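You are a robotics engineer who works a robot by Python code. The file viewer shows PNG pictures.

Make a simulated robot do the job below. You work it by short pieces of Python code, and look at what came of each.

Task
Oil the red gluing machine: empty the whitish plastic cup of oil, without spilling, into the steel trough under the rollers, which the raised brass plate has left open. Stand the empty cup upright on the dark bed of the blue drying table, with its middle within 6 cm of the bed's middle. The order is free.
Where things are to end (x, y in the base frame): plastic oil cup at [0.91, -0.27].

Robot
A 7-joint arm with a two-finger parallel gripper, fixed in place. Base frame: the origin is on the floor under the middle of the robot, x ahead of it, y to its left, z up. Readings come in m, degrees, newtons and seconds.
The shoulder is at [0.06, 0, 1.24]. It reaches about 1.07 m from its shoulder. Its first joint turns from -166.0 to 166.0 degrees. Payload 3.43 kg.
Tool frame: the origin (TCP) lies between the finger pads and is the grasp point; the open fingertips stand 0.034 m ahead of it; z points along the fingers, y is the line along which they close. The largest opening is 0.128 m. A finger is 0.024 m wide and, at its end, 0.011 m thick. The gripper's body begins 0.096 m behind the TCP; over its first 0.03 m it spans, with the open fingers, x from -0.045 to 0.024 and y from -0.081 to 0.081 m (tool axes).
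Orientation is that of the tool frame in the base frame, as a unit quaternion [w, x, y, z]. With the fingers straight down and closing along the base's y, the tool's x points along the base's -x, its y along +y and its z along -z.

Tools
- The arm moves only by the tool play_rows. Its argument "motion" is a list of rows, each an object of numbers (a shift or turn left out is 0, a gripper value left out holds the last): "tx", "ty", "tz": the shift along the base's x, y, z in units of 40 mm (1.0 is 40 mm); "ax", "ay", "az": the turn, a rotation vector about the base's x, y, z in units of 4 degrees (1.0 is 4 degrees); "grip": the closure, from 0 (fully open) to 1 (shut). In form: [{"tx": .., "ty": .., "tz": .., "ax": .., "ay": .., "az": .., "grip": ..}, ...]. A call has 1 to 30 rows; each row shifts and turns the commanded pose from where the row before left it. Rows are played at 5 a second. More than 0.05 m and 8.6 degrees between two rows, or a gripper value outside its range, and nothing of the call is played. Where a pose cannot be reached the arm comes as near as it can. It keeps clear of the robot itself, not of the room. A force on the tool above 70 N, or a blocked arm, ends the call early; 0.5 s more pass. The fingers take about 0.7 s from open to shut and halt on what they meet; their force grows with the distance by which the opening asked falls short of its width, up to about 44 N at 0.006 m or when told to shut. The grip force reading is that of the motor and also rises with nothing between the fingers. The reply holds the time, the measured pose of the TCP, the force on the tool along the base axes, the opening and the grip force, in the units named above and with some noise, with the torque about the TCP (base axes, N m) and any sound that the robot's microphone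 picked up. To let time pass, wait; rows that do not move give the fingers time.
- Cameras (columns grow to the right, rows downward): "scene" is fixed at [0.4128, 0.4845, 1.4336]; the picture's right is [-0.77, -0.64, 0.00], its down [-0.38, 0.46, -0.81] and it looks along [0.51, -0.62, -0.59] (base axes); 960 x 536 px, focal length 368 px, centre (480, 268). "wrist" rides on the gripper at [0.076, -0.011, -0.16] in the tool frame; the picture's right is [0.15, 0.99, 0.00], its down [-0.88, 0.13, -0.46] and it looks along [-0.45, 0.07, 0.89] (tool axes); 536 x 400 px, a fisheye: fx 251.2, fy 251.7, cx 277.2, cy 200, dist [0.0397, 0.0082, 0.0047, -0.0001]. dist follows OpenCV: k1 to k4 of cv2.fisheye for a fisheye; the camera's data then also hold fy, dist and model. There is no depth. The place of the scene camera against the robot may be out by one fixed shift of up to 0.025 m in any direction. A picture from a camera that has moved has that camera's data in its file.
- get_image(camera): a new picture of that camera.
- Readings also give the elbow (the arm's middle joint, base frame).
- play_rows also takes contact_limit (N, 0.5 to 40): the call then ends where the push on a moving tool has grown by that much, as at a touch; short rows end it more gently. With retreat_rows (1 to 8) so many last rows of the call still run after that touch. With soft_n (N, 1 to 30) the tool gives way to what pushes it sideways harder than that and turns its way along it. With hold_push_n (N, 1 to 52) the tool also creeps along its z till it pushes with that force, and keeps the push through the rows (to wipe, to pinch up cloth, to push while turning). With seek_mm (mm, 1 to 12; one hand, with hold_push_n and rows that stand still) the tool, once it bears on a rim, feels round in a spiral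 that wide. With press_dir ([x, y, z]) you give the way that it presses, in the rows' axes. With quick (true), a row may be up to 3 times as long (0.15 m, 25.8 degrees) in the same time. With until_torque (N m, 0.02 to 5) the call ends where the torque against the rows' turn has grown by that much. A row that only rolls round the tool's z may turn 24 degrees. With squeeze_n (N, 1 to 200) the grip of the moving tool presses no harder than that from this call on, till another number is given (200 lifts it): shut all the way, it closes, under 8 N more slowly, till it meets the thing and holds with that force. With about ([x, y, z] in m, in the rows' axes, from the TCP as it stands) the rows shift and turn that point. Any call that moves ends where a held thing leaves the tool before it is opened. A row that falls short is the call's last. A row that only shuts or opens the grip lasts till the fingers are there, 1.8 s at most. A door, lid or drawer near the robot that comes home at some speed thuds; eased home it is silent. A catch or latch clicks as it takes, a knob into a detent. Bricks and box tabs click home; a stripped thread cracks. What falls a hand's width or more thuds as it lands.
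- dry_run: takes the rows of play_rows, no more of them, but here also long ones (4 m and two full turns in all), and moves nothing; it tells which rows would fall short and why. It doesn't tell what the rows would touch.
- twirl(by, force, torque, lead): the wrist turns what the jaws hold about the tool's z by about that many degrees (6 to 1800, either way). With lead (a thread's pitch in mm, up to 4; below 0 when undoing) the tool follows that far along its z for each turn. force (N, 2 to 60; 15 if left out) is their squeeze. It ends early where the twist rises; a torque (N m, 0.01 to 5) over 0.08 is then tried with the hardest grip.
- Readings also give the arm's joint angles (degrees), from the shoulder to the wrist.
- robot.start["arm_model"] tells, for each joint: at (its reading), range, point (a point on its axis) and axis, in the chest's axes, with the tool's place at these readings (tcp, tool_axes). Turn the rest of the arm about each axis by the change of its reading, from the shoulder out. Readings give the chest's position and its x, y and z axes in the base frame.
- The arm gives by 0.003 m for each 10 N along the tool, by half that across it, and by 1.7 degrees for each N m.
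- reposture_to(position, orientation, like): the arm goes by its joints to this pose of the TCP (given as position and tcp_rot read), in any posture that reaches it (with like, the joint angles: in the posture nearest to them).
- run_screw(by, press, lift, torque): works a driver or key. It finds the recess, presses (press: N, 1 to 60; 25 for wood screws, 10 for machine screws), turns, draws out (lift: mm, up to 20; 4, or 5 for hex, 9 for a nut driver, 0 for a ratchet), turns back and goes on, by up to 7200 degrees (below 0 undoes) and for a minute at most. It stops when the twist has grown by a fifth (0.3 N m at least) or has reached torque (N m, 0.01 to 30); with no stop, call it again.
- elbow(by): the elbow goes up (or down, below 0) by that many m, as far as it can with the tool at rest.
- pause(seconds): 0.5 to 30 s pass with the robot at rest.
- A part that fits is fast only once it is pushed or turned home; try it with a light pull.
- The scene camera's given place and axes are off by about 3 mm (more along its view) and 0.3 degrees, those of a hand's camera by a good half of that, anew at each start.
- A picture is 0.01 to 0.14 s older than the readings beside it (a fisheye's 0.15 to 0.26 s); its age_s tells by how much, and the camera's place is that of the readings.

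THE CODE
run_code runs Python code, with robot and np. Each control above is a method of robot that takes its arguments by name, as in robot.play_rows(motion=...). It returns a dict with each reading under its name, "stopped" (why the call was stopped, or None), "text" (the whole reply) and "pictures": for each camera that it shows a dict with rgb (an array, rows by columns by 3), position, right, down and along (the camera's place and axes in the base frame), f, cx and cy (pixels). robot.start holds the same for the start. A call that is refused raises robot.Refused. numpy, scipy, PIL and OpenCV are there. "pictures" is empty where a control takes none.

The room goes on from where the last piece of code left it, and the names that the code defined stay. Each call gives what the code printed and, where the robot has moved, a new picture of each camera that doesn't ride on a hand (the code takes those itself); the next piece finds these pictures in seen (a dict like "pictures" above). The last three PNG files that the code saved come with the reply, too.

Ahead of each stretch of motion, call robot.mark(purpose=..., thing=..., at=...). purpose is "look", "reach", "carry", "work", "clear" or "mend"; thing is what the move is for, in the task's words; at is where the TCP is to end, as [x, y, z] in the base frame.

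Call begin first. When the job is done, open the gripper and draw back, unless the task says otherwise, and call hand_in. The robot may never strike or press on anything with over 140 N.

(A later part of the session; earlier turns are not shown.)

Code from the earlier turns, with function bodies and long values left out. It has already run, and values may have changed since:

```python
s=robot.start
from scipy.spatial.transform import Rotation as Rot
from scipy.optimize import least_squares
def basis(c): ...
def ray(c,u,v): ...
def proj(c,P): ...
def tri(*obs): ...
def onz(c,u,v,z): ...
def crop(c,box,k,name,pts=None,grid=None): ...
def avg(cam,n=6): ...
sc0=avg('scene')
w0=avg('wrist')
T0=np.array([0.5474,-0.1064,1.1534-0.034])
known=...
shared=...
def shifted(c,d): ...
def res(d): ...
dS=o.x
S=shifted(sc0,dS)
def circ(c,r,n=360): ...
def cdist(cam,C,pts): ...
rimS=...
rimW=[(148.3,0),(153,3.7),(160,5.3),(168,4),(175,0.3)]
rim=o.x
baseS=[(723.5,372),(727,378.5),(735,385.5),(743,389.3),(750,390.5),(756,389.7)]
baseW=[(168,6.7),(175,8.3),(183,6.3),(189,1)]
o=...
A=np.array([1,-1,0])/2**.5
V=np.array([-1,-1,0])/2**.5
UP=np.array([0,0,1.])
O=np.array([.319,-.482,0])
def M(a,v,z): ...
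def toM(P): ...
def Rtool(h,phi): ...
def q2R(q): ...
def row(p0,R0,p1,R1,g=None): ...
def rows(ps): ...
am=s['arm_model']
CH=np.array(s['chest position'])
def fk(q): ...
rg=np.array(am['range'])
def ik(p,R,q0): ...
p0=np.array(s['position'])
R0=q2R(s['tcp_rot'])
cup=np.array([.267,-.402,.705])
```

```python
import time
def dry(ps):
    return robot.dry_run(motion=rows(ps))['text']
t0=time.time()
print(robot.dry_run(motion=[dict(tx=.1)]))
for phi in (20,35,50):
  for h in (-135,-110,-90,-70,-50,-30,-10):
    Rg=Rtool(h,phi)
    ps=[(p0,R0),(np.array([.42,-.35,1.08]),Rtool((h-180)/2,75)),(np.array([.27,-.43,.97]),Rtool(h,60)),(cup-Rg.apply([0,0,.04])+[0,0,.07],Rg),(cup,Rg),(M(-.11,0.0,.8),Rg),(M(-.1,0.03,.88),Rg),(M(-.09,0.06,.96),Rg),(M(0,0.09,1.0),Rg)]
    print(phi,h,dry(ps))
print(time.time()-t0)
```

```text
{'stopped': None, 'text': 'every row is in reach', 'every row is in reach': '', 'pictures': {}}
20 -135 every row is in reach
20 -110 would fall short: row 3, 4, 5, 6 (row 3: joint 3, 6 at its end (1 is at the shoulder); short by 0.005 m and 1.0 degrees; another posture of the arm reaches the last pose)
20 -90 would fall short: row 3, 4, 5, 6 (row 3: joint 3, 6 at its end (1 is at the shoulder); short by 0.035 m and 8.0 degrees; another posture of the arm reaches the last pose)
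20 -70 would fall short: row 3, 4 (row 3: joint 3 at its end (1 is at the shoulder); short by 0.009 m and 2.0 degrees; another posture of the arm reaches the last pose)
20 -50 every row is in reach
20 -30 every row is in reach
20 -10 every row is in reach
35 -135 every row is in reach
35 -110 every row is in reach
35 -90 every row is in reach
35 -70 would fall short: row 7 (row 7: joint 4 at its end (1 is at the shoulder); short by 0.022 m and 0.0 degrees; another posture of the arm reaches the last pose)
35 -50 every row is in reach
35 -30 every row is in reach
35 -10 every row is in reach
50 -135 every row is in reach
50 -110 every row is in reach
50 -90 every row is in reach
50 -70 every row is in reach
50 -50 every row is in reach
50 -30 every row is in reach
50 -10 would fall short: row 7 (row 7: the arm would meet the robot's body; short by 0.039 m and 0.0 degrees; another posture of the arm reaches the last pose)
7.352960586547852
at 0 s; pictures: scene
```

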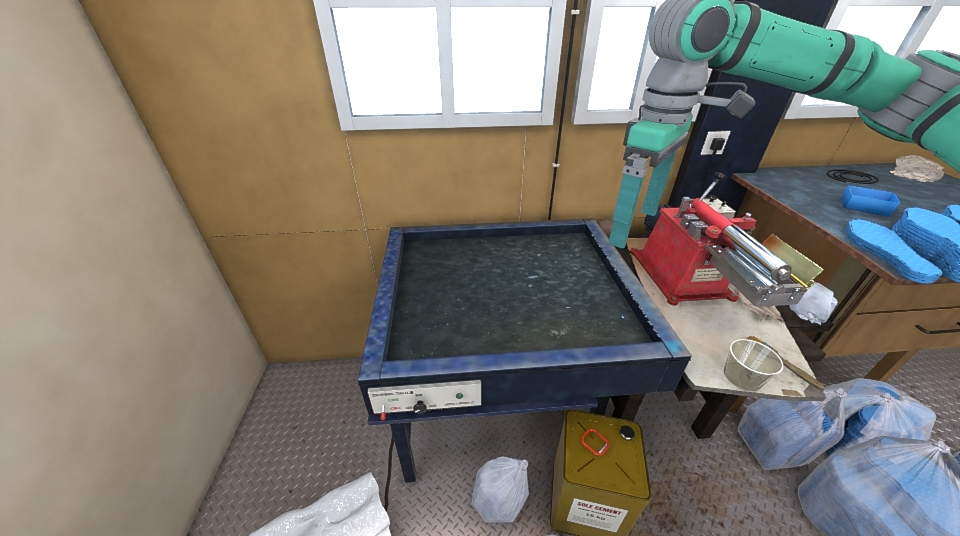

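```python
def pourpose(lip,t,hp,phi,pd=-45,dz=.031,r=.055):
    f=np.array([np.cos(np.radians(pd)),np.sin(np.radians(pd)),0]); Rt=Rot.from_rotvec(np.cross(UP,f)*np.radians(t))
    return (lip-Rt.apply(r*f+dz*UP),Rt*Rtool(hp,phi))
for phi in (15,20,28):
  for hp in (-45,-60,-75,-90,-110):
    h=-45; Rg=Rtool(h,phi)
    ps=[(p0,R0),(np.array([.42,-.35,1.08]),Rtool((h-180)/2,75)),(np.array([.25,-.46,1.0]),Rtool(h,60)),(cup-Rg.apply([0,0,.04])+[0,0,.07],Rg),(cup,Rg),(M(-.11,0.0,.8),Rg),(M(-.1,0.03,.88),Rg),(M(-.09,0.06,.96),Rg)]
    for t,z in((0,1.03),(30,1.0),(60,.96),(85,.935),(100,.93),(105,.93),(110,.93),(115,.93),(120,.93)):
        ps.append(pourpose(M(.07,.093,z),t,hp,phi))
    ps+=[ps[10],ps[8],(np.array([.6,-.4,.95]),Rtool(-40,phi)),(np.array([.91,-.27,.74]),Rtool(-20,phi))]
    print(phi,hp,dry(ps))
```

```text
15 -45 would fall short: row 3, 9, 15, 16 (row 3: joint 1, 3 at its end (1 is at the shoulder); short by 0.006 m and 1.0 degrees; another posture of the arm reaches the last pose)
15 -60 would fall short: row 3, 16 (row 3: joint 1, 3 at its end (1 is at the shoulder); short by 0.006 m and 1.0 degrees; another posture of the arm reaches the last pose)
15 -75 would fall short: row 3 (row 3: joint 1, 3 at its end (1 is at the shoulder); short by 0.006 m and 1.0 degrees; another posture of the arm reaches the last pose)
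15 -90 would fall short: row 3 (row 3: joint 1, 3 at its end (1 is at the shoulder); short by 0.006 m and 1.0 degrees; another posture of the arm reaches the last pose)
15 -110 would fall short: row 3, 10, 11, 12, 13, 14, 15, 16, 17, 18 (row 3: joint 1, 3 at its end (1 is at the shoulder); short by 0.006 m and 1.0 degrees; another posture of the arm reaches the last pose)
20 -45 would fall short: row 9, 14, 15, 16, 17 (row 9: the arm would meet the robot's body; short by 0.002 m and 7.0 degrees; another posture of the arm reaches the last pose)
20 -60 would fall short: row 15, 16 (row 15: joint 6, 7 at its end (1 is at the shoulder); short by 0.003 m and 2.0 degrees; another posture of the arm reaches the last pose)
20 -75 would fall short: row 16 (row 16: joint 6, 7 at its end (1 is at the shoulder); short by 0.004 m and 2.0 degrees; another posture of the arm reaches the last pose)
20 -90 every row is in reach
20 -110 would fall short: row 10, 11, 12, 13, 14, 15, 16, 17, 18 (row 10: joint 6, 7 at its end (1 is at the shoulder); short by 0.008 m and 21.0 degrees; another posture of the arm reaches the last pose)
28 -45 would fall short: row 10, 13, 14, 15, 16, 17 (row 10: the arm would meet the robot's body; short by 0.012 m and 29.0 degrees; another posture of the arm reaches the last pose)
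28 -60 would fall short: row 14, 15, 16, 17 (row 14: joint 6, 7 at its end (1 is at the shoulder); short by 0.005 m and 3.0 degrees; another posture of the arm reaches the last pose)
28 -75 would fall short: row 15, 16 (row 15: joint 3, 6, 7 at its end (1 is at the shoulder); short by 0.005 m and 3.0 degrees; another posture of the arm reaches the last pose)
28 -90 would fall short: row 15, 16 (row 15: joint 3, 6 at its end (1 is at the shoulder); short by 0.004 m and 3.0 degrees; another posture of the arm reaches the last pose)
28 -110 would fall short: row 14, 15, 16, 17 (row 14: joint 3, 6 at its end (1 is at the shoulder); short by 0.007 m and 6.0 degrees; another posture of the arm reaches the last pose)
at 0 s; pictures: scene
```

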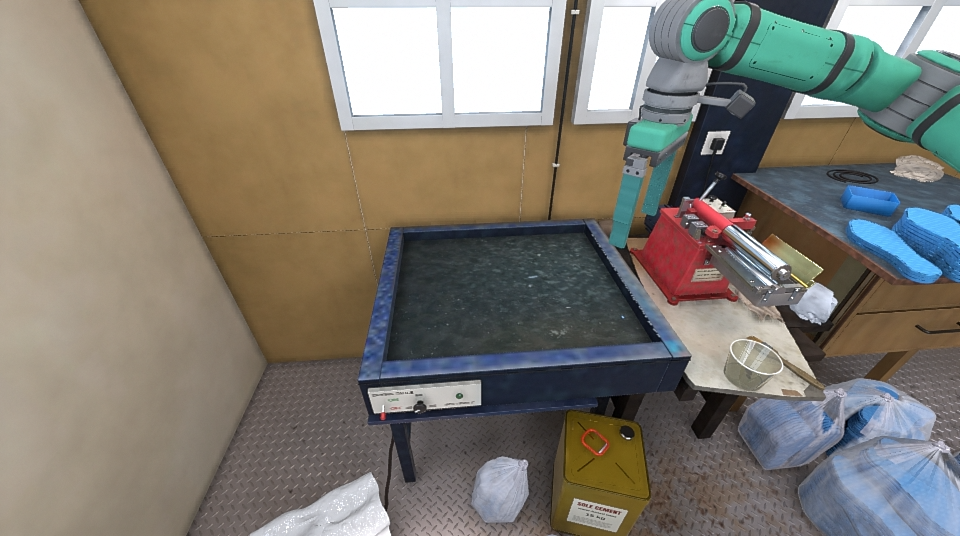

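```python
from scipy.interpolate import CubicSpline, PchipInterpolator
def ease(n,k=.25):
    t=(np.arange(n)+.5)/n; v=np.minimum(1,np.minimum(t,1-t)/k); v=np.sin(v*np.pi/2); return np.r_[0,np.cumsum(v)/v.sum()]
def path(keys,n,k=.25):
    # keys: x,y,z,heading,pitch
    K=np.array(keys,float); d=np.diff(K,axis=0)
    L=np.maximum(np.linalg.norm(d[:,:3],axis=1)/.04,np.linalg.norm(d[:,3:5],axis=1)/7); u=np.r_[0,np.cumsum(L)]/L.sum()
    f=PchipInterpolator(u,K) if len(K)>2 else (lambda t:K[0]+t*(K[1]-K[0]))
    return [(f(t)[:3],Rtool(*f(t)[3:5])) for t in ease(n,k)]
def lim(rs): return max(np.linalg.norm([r['tx'],r['ty'],r['tz']])*.04 for r in rs),max(np.linalg.norm([r['ax'],r['ay'],r['az']])*4 for r in rs)
W1=[*M(-.07,.07,1.01),-55,62]
ps=path([[*p0,-180,90],[.38,-.34,1.11,-118,78],W1],22); ps[0]=(p0,R0)
rs=rows(ps); print(lim(rs),dry(ps))
Rg=Rtool(-45,20)
print(dry(ps+[(M(-.13,.02,.88),Rtool(-45,42)),(cup-Rg.apply([0,0,.05])+[0,0,.05],Rtool(-45,26)),(cup-Rg.apply([0,0,.01]),Rg)]))
print(onz(S,900,283,.8),onz(S,732,175,.8))
if 'every' in dry(ps):
    robot.mark(purpose='reach',thing='plastic oil cup',at=[.262,-.397,.708])
    r=robot.play_rows(motion=rs); print(r['text']); cur=ps[-1]
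    w1=avg('wrist'); crop(w1,(0,0,536,400),2.6,'a.png',grid=50)
```

```text
(np.float64(0.03403659462466104), np.float64(7.112373801850974)) every row is in reach
every row is in reach
[ 0.0165 -0.8677  0.8   ] [ 0.5329 -1.4335  0.8   ]
t: 4.9
position: [0.2193, -0.4815, 1.0101]
tcp_rot: [0.109, 0.862, -0.447, 0.215]
contact_force: [0.3, 0.4, -0.6]
ft_torque: [0.0, 0.03, -0.05]
finger_gap: 0.1279
grip_force: 0.0
joint angles: [137.2, 92.6, -92.8, 134.1, 66.9, -69.5, -123.3]
elbow: [-0.2323, -0.324, 1.2584]
joints allow a turn about the tool's z of: [320.0, -60.0]
chest position: [0.0605, 0.0002, 1.2396]
chest axes: [[1.0, 0.0002, 0.0002], [-0.0002, 1.0, 0.0001], [-0.0002, -0.0001, 1.0]]
at 5 s; pictures: scene, a.png
```

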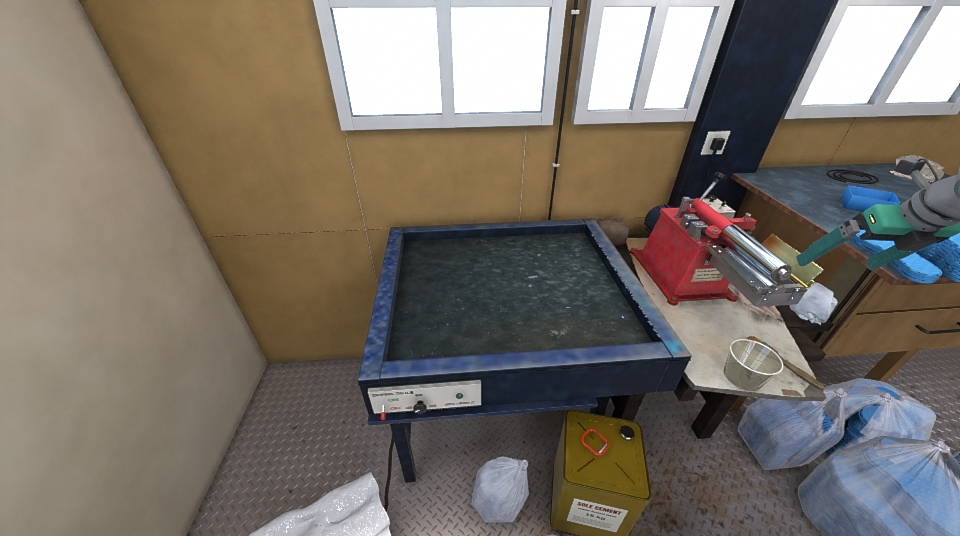

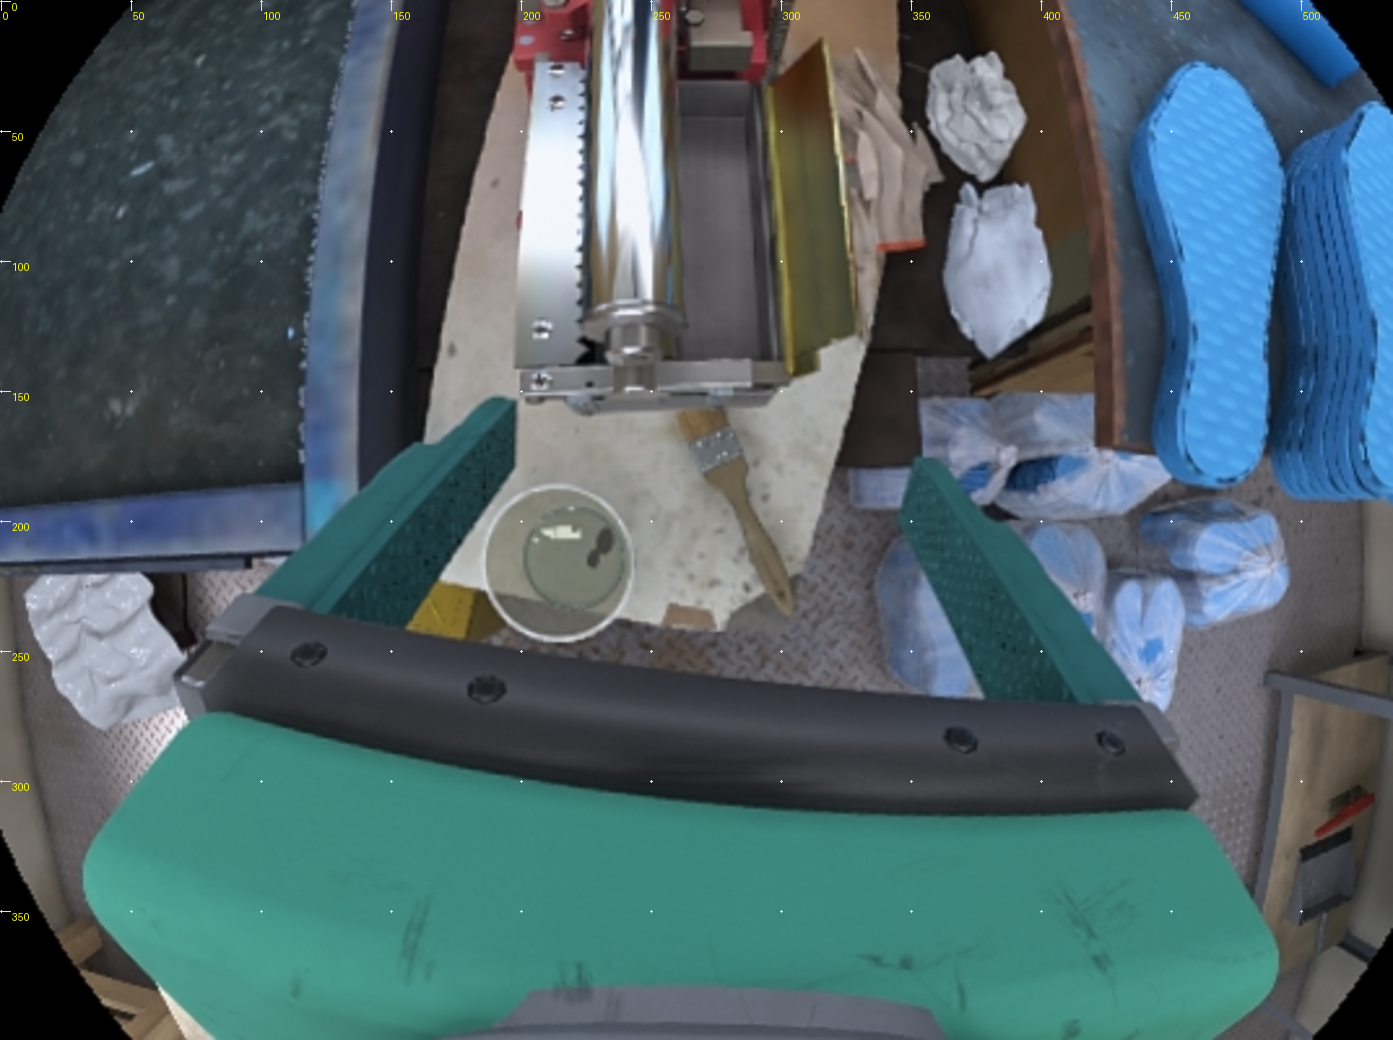

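```python
crop(w1,(185,0,345,170),8,'a.png',grid=10)
crop(w1,(175,175,255,255),12,'b.png',grid=10,pts=np.r_[proj(w1,circ(rim[:3],rim[3],24)),proj(w1,circ([rim[0],rim[1],.657],.042,24))])
print(toM(w1['position']))
```

```text
[-0.0762  0.0585  1.1861]
at 5 s; pictures: a.png, b.png
```

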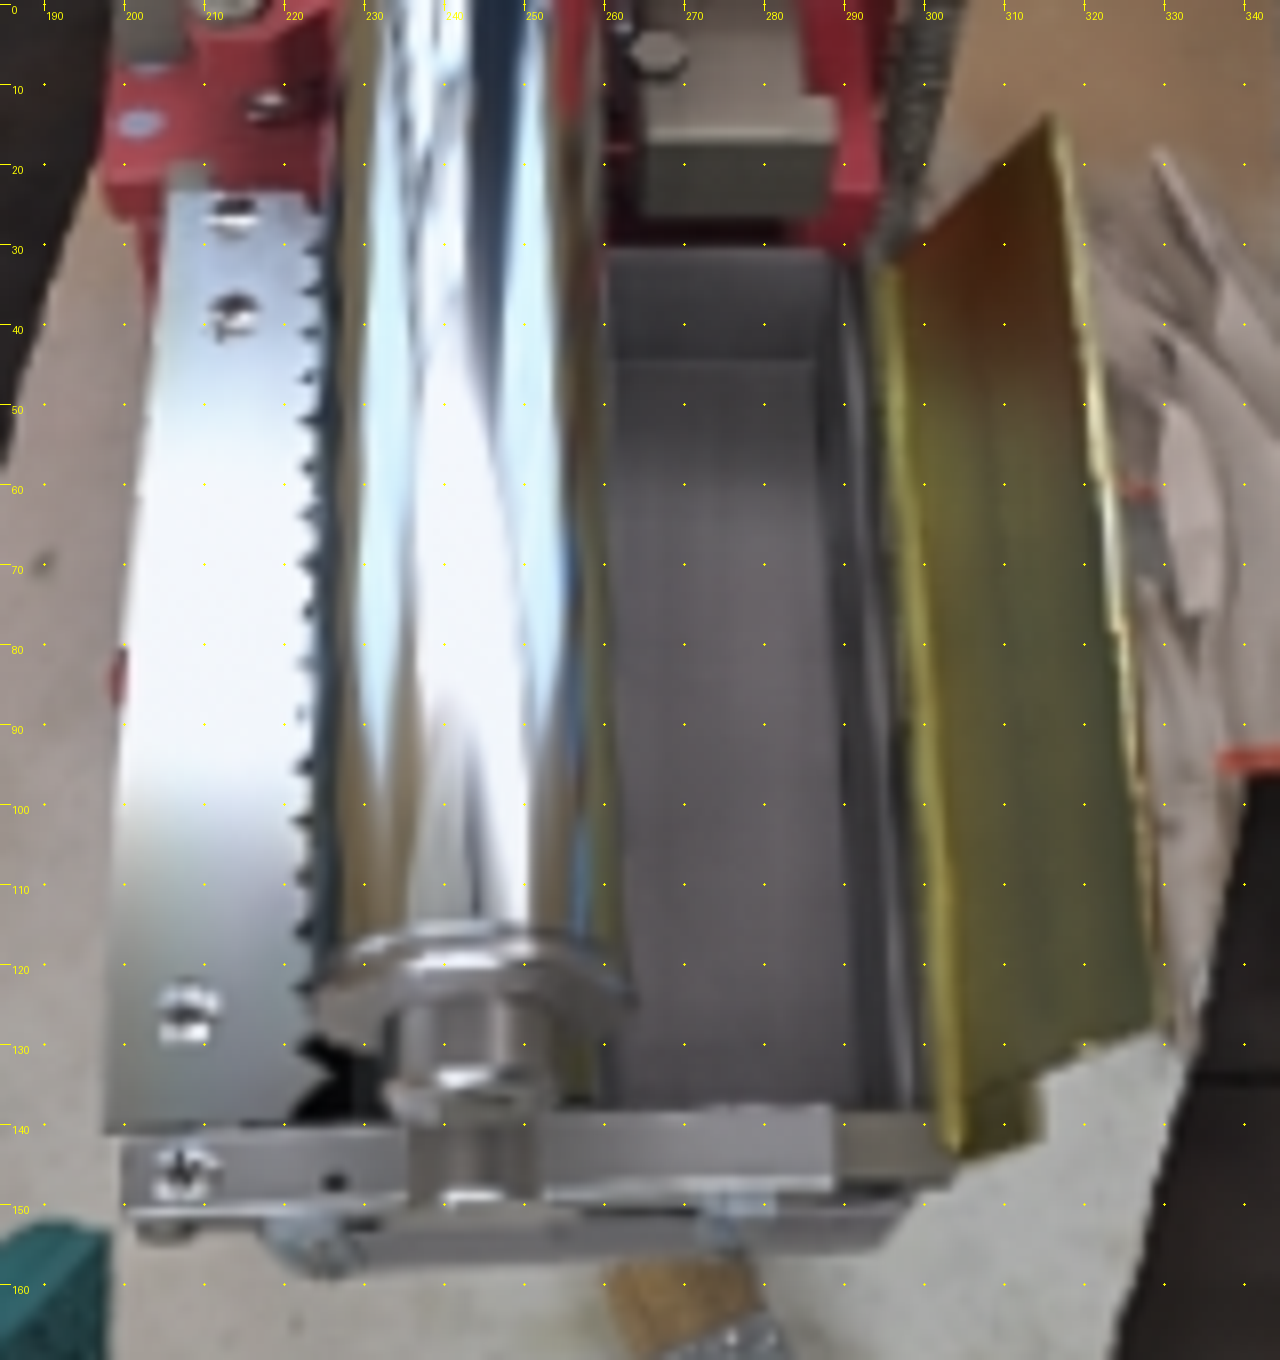

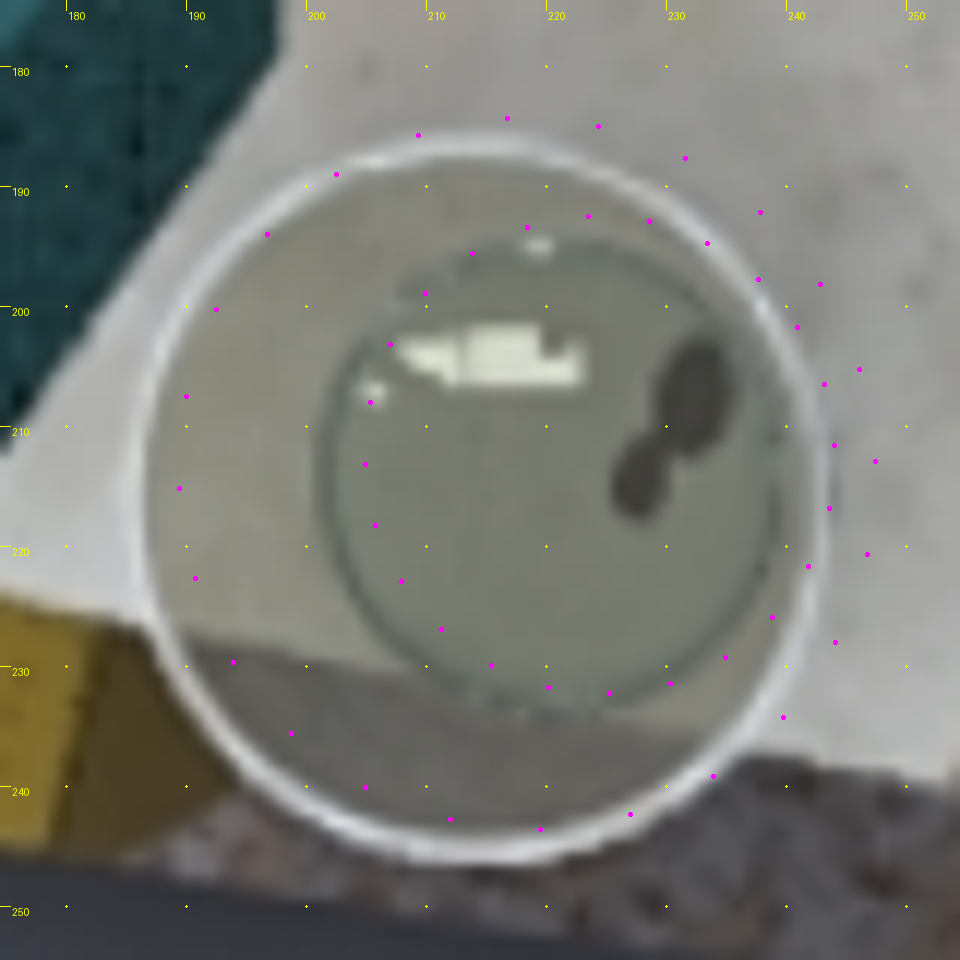

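```python
sc1=avg('scene')
tips=np.array([[x,y,.034] for x in(-.012,.012) for y in (-.075,-.064,.064,.075)])
P1=np.array(r['position']);R1=q2R(r['tcp_rot'])
crop(sc1,(780,200,930,290),9,'a.png',grid=10,pts=proj(S,P1+R1.apply(tips)))
crop(w1,(90,110,370,250),5,'b.png',grid=10,pts=proj(w1,P1+R1.apply(tips)))
crop(sc1,(610,280,710,400),10,'c.png',grid=10)
```

```text
at 5 s; pictures: a.png, b.png, c.png
```

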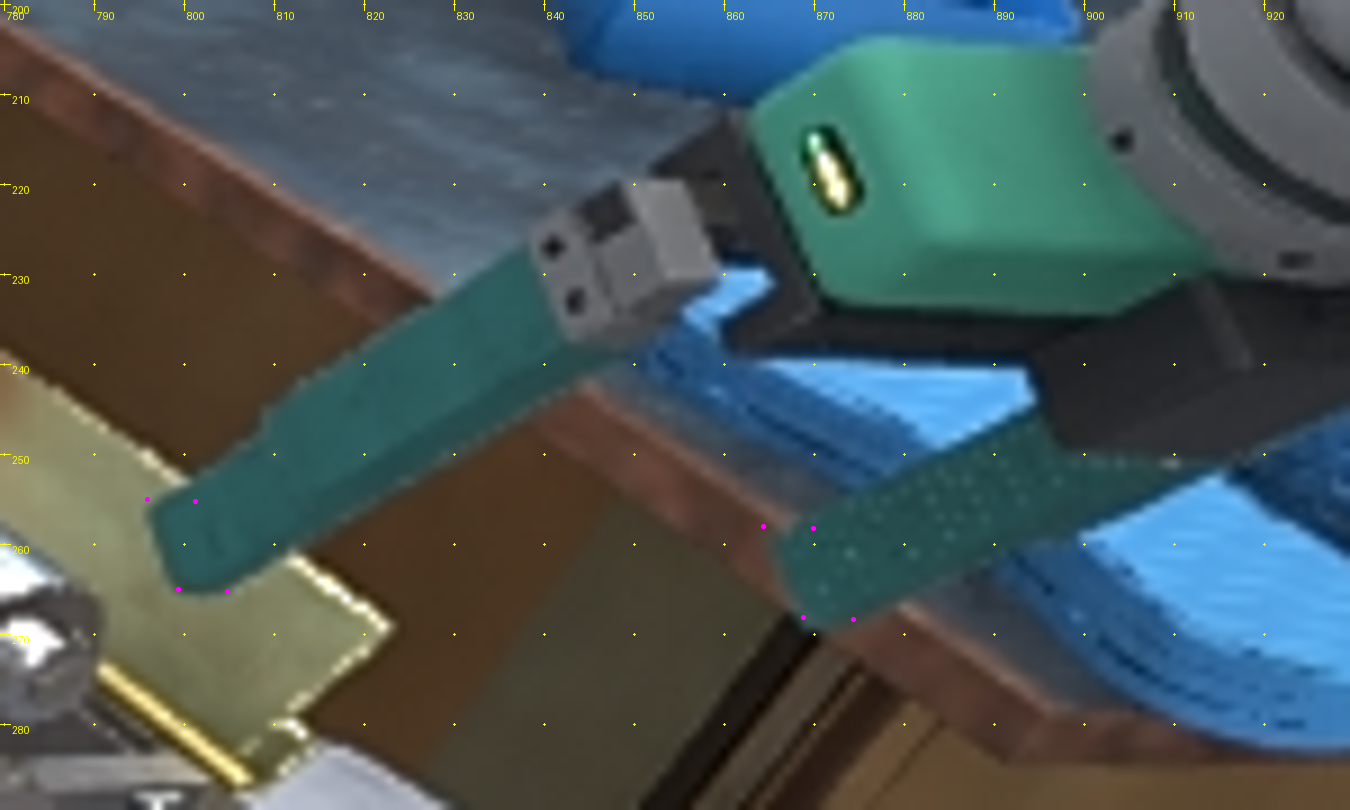

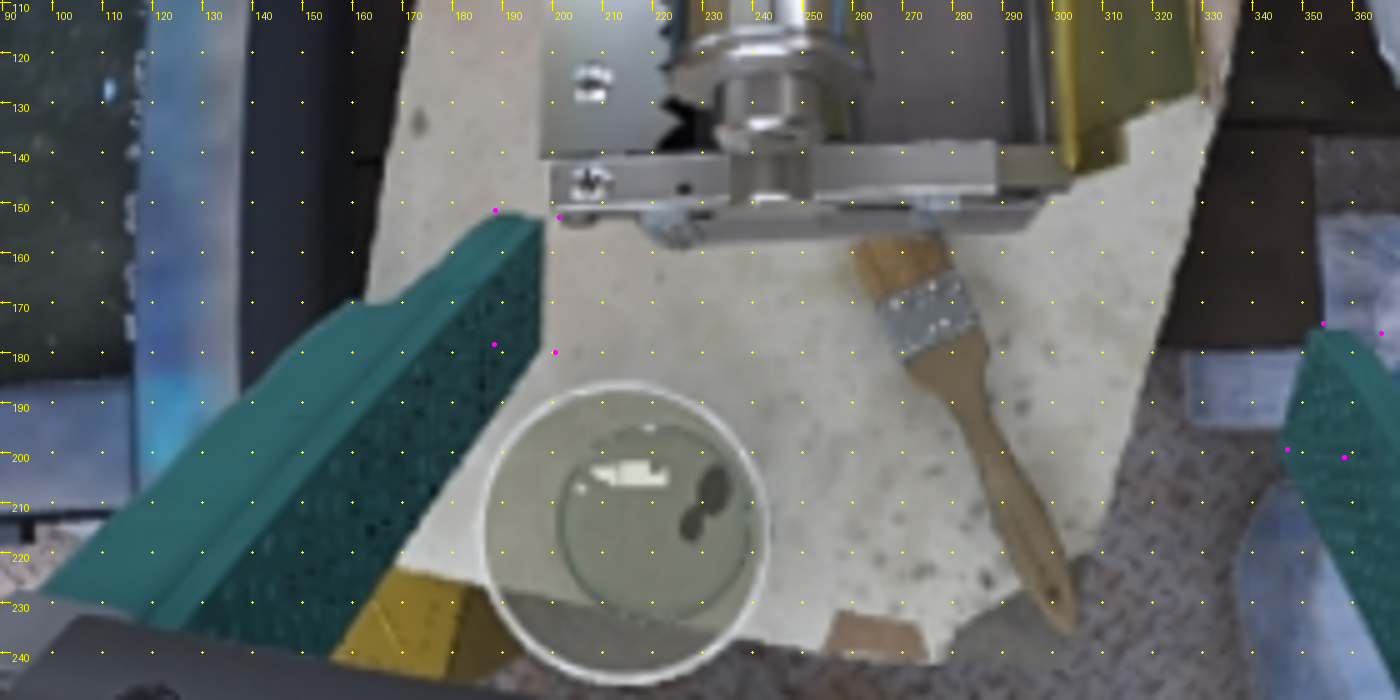

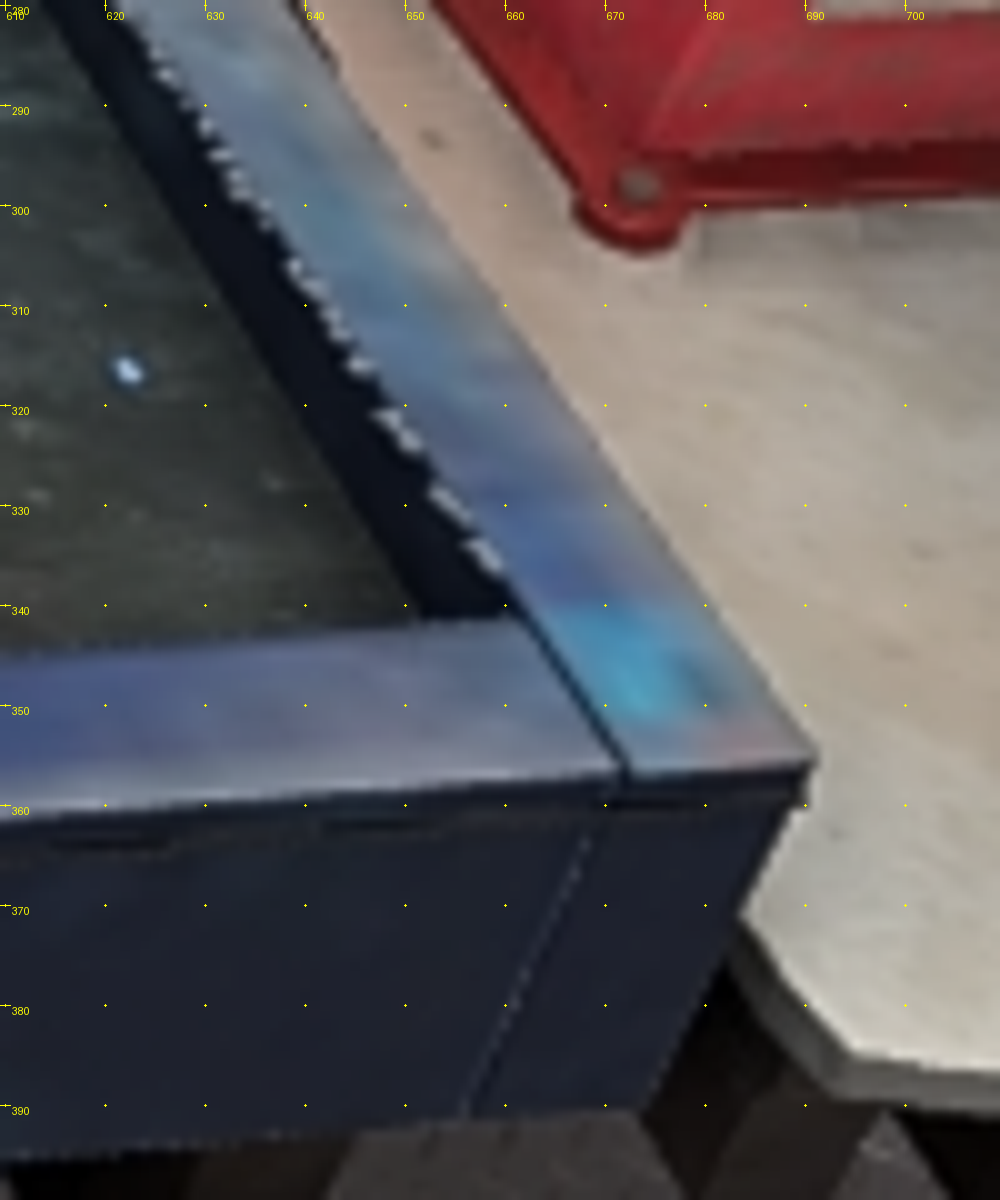

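```python
def adj(c,x,local):
    c=dict(c); B=basis(c); c['position']=np.array(c['position'])+(B@x[:3] if local else x[:3])
    B=B@Rot.from_rotvec(x[3:6]).as_matrix(); c['right'],c['down'],c['along']=B.T; c['cx']=c['cx']-.5; c['cy']=c['cy']-.5; return c
obs={k:{'S':a,'w0':b} for k,(a,b) in shared.items()}
obs['bnl']['S']=(357.7,379.5)
for k,uv in dict(s1=(213.7,26.3),s2=(213.7,39.3),s3=(208,126.3),speck=(111.5,127.5),spot=(189.7,70)).items(): obs[k]['w1']=uv
obs.update(plF={'S':(823,269),'w1':(329,127.7)},plB={'S':(772,233),'w1':(316,14)},hinge={'S':(806.5,286.3),'w1':(304,143)},bar={'S':(797,283.5),'w1':(288.5,137.7)},
 spot2={'w0':(151,68),'w1':(173.3,134.3)},inner={'w0':(194,65.5),'S':(662,341.2),'w1':(116.5,185)},seam={'w0':(210.7,50.5),'S':(672,356.6),'w1':(116.7,211)},
 br1={'S':(780.5,388.5),'w1':(256.5,231.5)},br2={'S':(802,395.3),'w1':(275.5,241.7)},dot={'S':(801.7,383.2),'w1':(287,225.5)})
knownS=known+[(P1+R1.apply([.012,-.075,.034]),(795.7,256)),(P1+R1.apply([-.012,-.075,.034]),(799,265.5)),(P1+R1.apply([.012,.064,.034]),(864.7,259.3)),(P1+R1.apply([-.012,.064,.034]),(869,269.5))]
knownW=[(P1+R1.apply([.012,-.064,.034]),(198.7,153.3)),(P1+R1.apply([-.012,-.064,.034]),(197.7,179.7)),(P1+R1.apply([.012,.064,.034]),(351.7,174.8)),(P1+R1.apply([-.012,.064,.034]),(344.7,199.5))]
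raw={'S':sc0,'w0':w0,'w1':w1}
def cams(x): return {k:(adj(c,x[:6],False) if k=='S' else adj(c,x[6:12],True)) for k,c in raw.items()}
def res(x):
    C=cams(x); r=[]
    for P,uv in knownS: r+=list(proj(C['S'],P)[0]-uv)
    for P,uv in knownW: r+=list(proj(C['w1'],P)[0]-uv)
    for ob in obs.values():
        P,_=tri(*[(C[k],*uv) for k,uv in ob.items()])
        for k,uv in ob.items(): r+=list(proj(C[k],P)[0]-uv)
    return np.r_[np.array(r)/.5,x[:3]/.015,x[3:6]/.005,x[6:9]/.002,x[9:]/.003]
o=least_squares(res,np.zeros(12),x_scale=.003,loss='soft_l1'); X=o.x; print(X,np.abs(o.fun).max()/2,o.fun.std()/2)
C=cams(X); S=C['S']
for n,ob in obs.items():
    P,e=tri(*[(C[k],*uv) for k,uv in ob.items()]); print(n,P,toM(P),e)
rimW1=[(213,186.4),(225,189),(235,196.3),(241,206),(243,216),(240.5,228),(233.8,238.5),(225,243.7),(215,245.5),(204,243.7),(195,238),(188.5,229),(185.5,216),(187.5,204),(193,195.5),(203,188.5)]
o=least_squares(lambda p:cdist(S,circ(p[:3],p[3],2000),rimS)+cdist(C['w0'],circ(p[:3],p[3],2000),rimW)+cdist(C['w1'],circ(p[:3],p[3],2000),rimW1),rim,diff_step=1e-3); print('rim',o.x,o.fun.round(1)); rim=o.x
o=least_squares(lambda p:cdist(S,circ([*rim[:2],p[0]],p[1],2000),baseS)+cdist(C['w0'],circ([*rim[:2],p[0]],p[1],2000),baseW),[.657,.042],diff_step=1e-3); print('base',o.x,o.fun.round(2))
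for n,uv,z in [('rollR front',(262.5,115),.905),('rollR back',(260,20),.905),('rollL front',(226,115),.905),('rollL back',(226,20),.905),('in back R',(289,31),.855),('in back L',(261,31),.855),('in front R',(296,137),.855),('in front L',(261,138),.865),('hinge back',(294,33),.865),('hinge front',(301,137),.865)]:
    print(n,toM(onz(C['w1'],*uv,z)))
print('roller end',toM(tri((S,781,272),(C['w1'],243.5,125.5))[0]))
```

```text
[-0.0106 -0.0089 -0.0036  0.0004 -0.0018 -0.0048  0.0019 -0.0004 -0.0003  0.0014 -0.0007  0.0022] 0.8936407997259153 0.26851515959265143
boltFL [ 0.4913 -0.5795  0.6777] [ 0.1908 -0.0529  0.6777] [0.0003, 0.0003]
boltBL [ 0.6927 -0.7885  0.6716] [ 0.481  -0.0475  0.6716] [0.001, 0.001]
redBL [ 0.646  -0.7663  0.8632] [ 0.4323 -0.0302  0.8632] [0.0007, 0.0007]
lug [ 0.4654 -0.6318  0.9068] [0.2095 0.0024 0.9068] [0.0002, 0.0002]
s1 [ 0.4513 -0.6124  0.8711] [ 0.1858 -0.0013  0.8711] [0.0006, 0.0012, 0.0009]
s2 [ 0.4338 -0.5966  0.8711] [ 0.1622 -0.0001  0.8711] [0.0002, 0.0004, 0.0003]
s3 [ 0.3403 -0.4969  0.872 ] [ 0.0256 -0.0045  0.872 ] [0.0008, 0.0007, 0.0003]
speck [ 0.5752 -0.3686  0.7027] [ 0.101  -0.2613  0.7027] [0.0002, 0.0007, 0.0005]
bc [ 0.3865 -0.3006  0.74  ] [-0.0805 -0.176   0.74  ] [0.0, 0.0]
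tc [ 0.3521 -0.2988  0.6568] [-0.1062 -0.1529  0.6568] [0.001, 0.001]
bnl [0.9415 0.2515 0.7352] [-0.0785 -0.9589  0.7352] [0.0021, 0.0021]
bfr [ 0.8704 -0.7933  0.7297] [ 0.61   -0.1698  0.7297] [0.0008, 0.0008]
spot [ 0.5524 -0.5827  0.6624] [ 0.2363 -0.0938  0.6624] [0.0008, 0.0003, 0.0006]
plF [ 0.2231 -0.5871  0.9132] [0.0065 0.1421 0.9132] [0.0, 0.0]
plB [ 0.3405 -0.7037  0.9137] [0.1719 0.1416 0.9137] [0.0002, 0.0002]
hinge [ 0.2337 -0.5665  0.8675] [-0.0006  0.1201  0.8675] [0.0001, 0.0001]
bar [ 0.2533 -0.5566  0.8718] [0.0063 0.0992 0.8718] [0.0006, 0.0006]
spot2 [ 0.4661 -0.4501  0.6616] [ 0.0815 -0.1266  0.6616] [0.0002, 0.0002]
inner [ 0.4556 -0.3045  0.7377] [-0.0289 -0.2221  0.7377] [0.002, 0.0012, 0.0011]
seam [ 0.4203 -0.2687  0.7389] [-0.0792 -0.2225  0.7389] [0.0016, 0.0006, 0.0013]
br1 [ 0.1873 -0.4205  0.6612] [-0.1367  0.0496  0.6612] [0.0009, 0.0009]
br2 [ 0.1439 -0.4314  0.6608] [-0.1596  0.088   0.6608] [0.0, 0.0]
dot [ 0.1485 -0.4729  0.6609] [-0.127   0.1142  0.6609] [0.0006, 0.0006]
rim [ 0.2678 -0.3965  0.7428  0.0527] [0.1 0.1 0.  0.1 0.3 0.3 0.3 0.3 0.1 0.1 0.2 0.1 0.5 0.1 0.3 0.4 0.4 0.2 0.1 0.2 0.2 0.1 0.3 0.3 0.  0.3 0.1 0.1 0.3 0.3 0.1 0.1 0.2]
base [0.6644 0.0417] [0.6  0.34 0.05 0.23 0.07 0.07 0.09 0.03 0.41 0.37]
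rollR front [0.0255 0.0664 0.905 ]
rollR back [0.1657 0.0669 0.905 ]
rollL front [0.0275 0.0238 0.905 ]
rollL back [0.1683 0.0215 0.905 ]
in back R [0.186  0.1124 0.855 ]
in back L [0.1858 0.0692 0.855 ]
in front R [0.0109 0.1119 0.855 ]
in front L [0.0081 0.0643 0.865 ]
hinge back [0.1744 0.1181 0.865 ]
hinge front [0.0081 0.1171 0.865 ]
roller end [0.013  0.0442 0.906 ]
at 5 s; pictures: none, as the robot has not moved
```

```python
cup=np.array([.268,-.3965,.711]); print(toM(cup))
Rg=Rtool(-45,20); G=cup-Rg.apply([0,0,.008])
keys=[W1,[*M(-.125,.005,.87),-45,42],[*M(-.15,-.0243,.77),-45,25],[*G,-45,20]]
ps=path(keys,20,.3); ps[0]=cur
rs=rows(ps); print(lim(rs),dry(ps))
for p,R in ps[::2]: print(toM(p+R.apply([0,0,.034])))
for hp in(-70,-80):
    q=ps[::4]+[(M(-.11,0.0,.8),Rg),(M(-.1,0.03,.88),Rtool(-50,20)),(M(-.09,0.06,.96),Rtool(-60,20))]
    for t,z in((0,1.03),(30,1.0),(60,.96),(85,.935),(100,.93),(110,.93),(115,.93)): q.append(pourpose(M(.07,.09,z),t,hp,20))
    print(len(q)-1,dry(q))
if 'every' in dry(ps):
    robot.mark(purpose='reach',thing='plastic oil cup',at=list(map(float,G)))
    r=robot.play_rows(motion=rs); print(r['text']); cur=ps[-1]
    w2=adj(avg('wrist'),X[6:],True); crop(w2,(0,0,536,400),2.6,'a.png',grid=50,pts=np.r_[proj(w2,circ(rim[:3],rim[3],24)),proj(w2,circ([rim[0],rim[1],.662],.042,24))])
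    sc2=avg('scene'); crop(sc2,(680,280,900,440),6,'b.png',grid=20)
```

```text
[-0.0965 -0.0244  0.711 ]
(np.float64(0.023530244314053), np.float64(3.965448705925897)) would fall short: row 15 (row 15: joint 1, 3 at its end (1 is at the shoulder); short by 0.01 m and 1.0 degrees; another posture of the arm reaches the last pose)
[-0.0543  0.0728  0.98  ]
[-0.0581  0.0673  0.9712]
[-0.0679  0.0529  0.9468]
[-0.0801  0.0346  0.913 ]
[-0.0915  0.0174  0.877 ]
[-0.1015  0.0024  0.8405]
[-0.1127 -0.0128  0.8023]
[-0.1194 -0.0234  0.7648]
[-0.1079 -0.0256  0.7322]
[-0.083  -0.0253  0.71  ]
[-0.0721 -0.0244  0.7021]
15 would fall short: row 4 (row 4: joint 1, 3 at its end (1 is at the shoulder); short by 0.011 m and 2.0 degrees; another posture of the arm reaches the last pose)
15 would fall short: row 4 (row 4: joint 1, 3 at its end (1 is at the shoulder); short by 0.011 m and 2.0 degrees; another posture of the arm reaches the last pose)
at 5 s; pictures: scene
```

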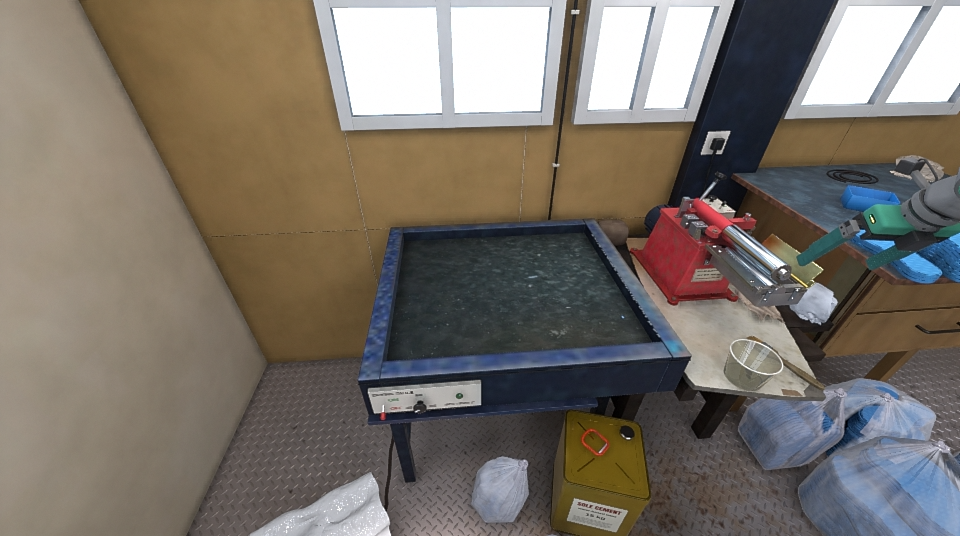

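```python
def fw(h): return np.array([np.cos(np.radians(h)),np.sin(np.radians(h)),0])
for h in(-45,-38,-30,-22):
  for back in (.03,.05,.07):
    Rg=Rtool(h,20); G=cup-Rg.apply([0,0,.008])
    keys=[W1,[*M(-.12,.01,.87),(h-45)/2,44],[*(cup-back*fw(h)+.06*UP),h,28],[*G,h,20]]
    ps=path(keys,12,.3); ps[0]=cur
    q=ps+[(M(-.105,-.02,.76),Rg),(M(-.11,0.0,.82),Rg),(M(-.105,0.035,.9),Rtool(h-10,20)),(M(-.085,0.07,.97),Rtool((h-75)/2,20))]
    for t,z in((0,1.03),(30,1.0),(60,.96),(85,.935),(100,.93),(110,.93),(115,.93)): q.append(pourpose(M(.07,.09,z),t,-75,20))
    print(h,back,dry(q))
```

```text
-45 0.03 every row is in reach
-45 0.05 every row is in reach
-45 0.07 would fall short: row 9, 10 (row 9: joint 1, 3 at its end (1 is at the shoulder); short by 0.019 m and 3.0 degrees; another posture of the arm reaches the last pose)
-38 0.03 every row is in reach
-38 0.05 every row is in reach
-38 0.07 every row is in reach
-30 0.03 every row is in reach
-30 0.05 every row is in reach
-30 0.07 every row is in reach
-22 0.03 every row is in reach
-22 0.05 every row is in reach
-22 0.07 every row is in reach
at 5 s; pictures: scene
```

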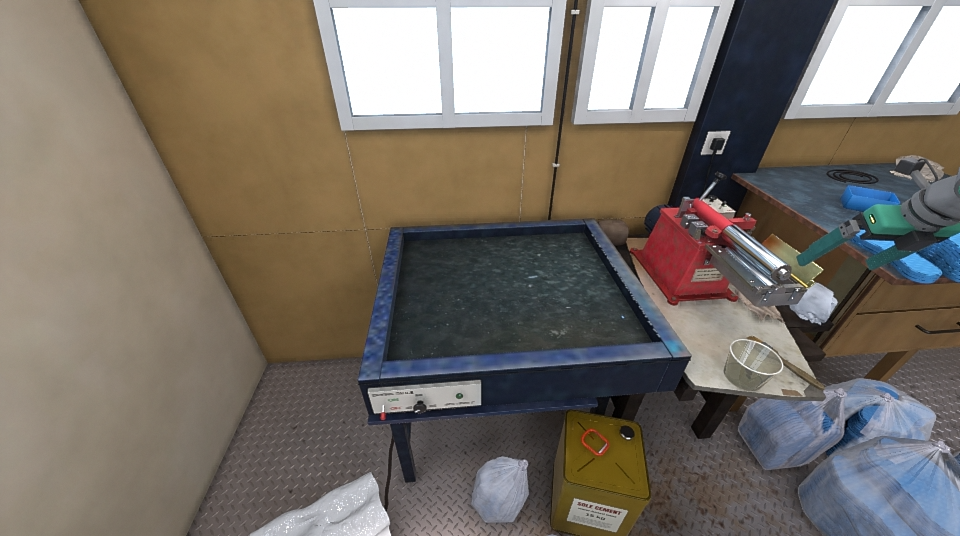

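```python
h=-38; Rg=Rtool(h,20); G=cup-Rg.apply([0,0,.008])
keys=[W1,[*M(-.12,.005,.87),-41,44],[*(cup-.055*fw(h)+.06*UP),h,28],[*G,h,20]]
ps=path(keys,20,.3); ps[0]=cur
rs=rows(ps); print(lim(rs),dry(ps))
for p,R in ps[12:]: print(R.inv().apply(np.array([*cup[:2],.743])-p))
if 'every' in dry(ps):
    robot.mark(purpose='reach',thing='plastic oil cup',at=list(map(float,G)))
    r=robot.play_rows(motion=rs); print(r['text']); cur=ps[-1]
    w2=adj(avg('wrist'),X[6:],True); crop(w2,(0,0,536,400),2.6,'a.png',grid=50,pts=np.r_[proj(w2,circ(rim[:3],rim[3],24)),proj(w2,circ([rim[0],rim[1],.662],.042,24))])
    sc2=avg('scene'); crop(sc2,(680,280,900,440),6,'b.png',grid=20)
```

```text
(np.float64(0.023495247032051178), np.float64(3.6107333890846425)) every row is in reach
[-0.0363 -0.0096  0.0808]
[-0.02   -0.0037  0.0729]
[-0.0049 -0.0004  0.0653]
[0.0078 0.0002 0.0557]
[0.0163 0.0008 0.0407]
[0.0223 0.0011 0.0241]
[0.0265 0.0008 0.0097]
[0.0292 0.0003 0.0003]
[ 0.0301 -0.     -0.0029]
t: 9.4
position: [0.2616, -0.3931, 0.7132]
tcp_rot: [0.186, 0.775, -0.265, 0.542]
contact_force: [0.4, -0.7, -0.7]
ft_torque: [-0.02, 0.0, -0.05]
finger_gap: 0.1279
grip_force: 0.1
joint angles: [163.0, 54.5, -143.3, 115.9, -53.9, -18.8, -88.3]
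elbow: [-0.2547, -0.1225, 0.9604]
joints allow a turn about the tool's z of: [260.0, -100.0]
chest position: [0.0607, 0.0003, 1.2396]
chest axes: [[1.0, -0.0005, 0.0001], [0.0005, 1.0, 0.0001], [-0.0001, -0.0001, 1.0]]
at 9 s; pictures: scene, a.png, b.png
```

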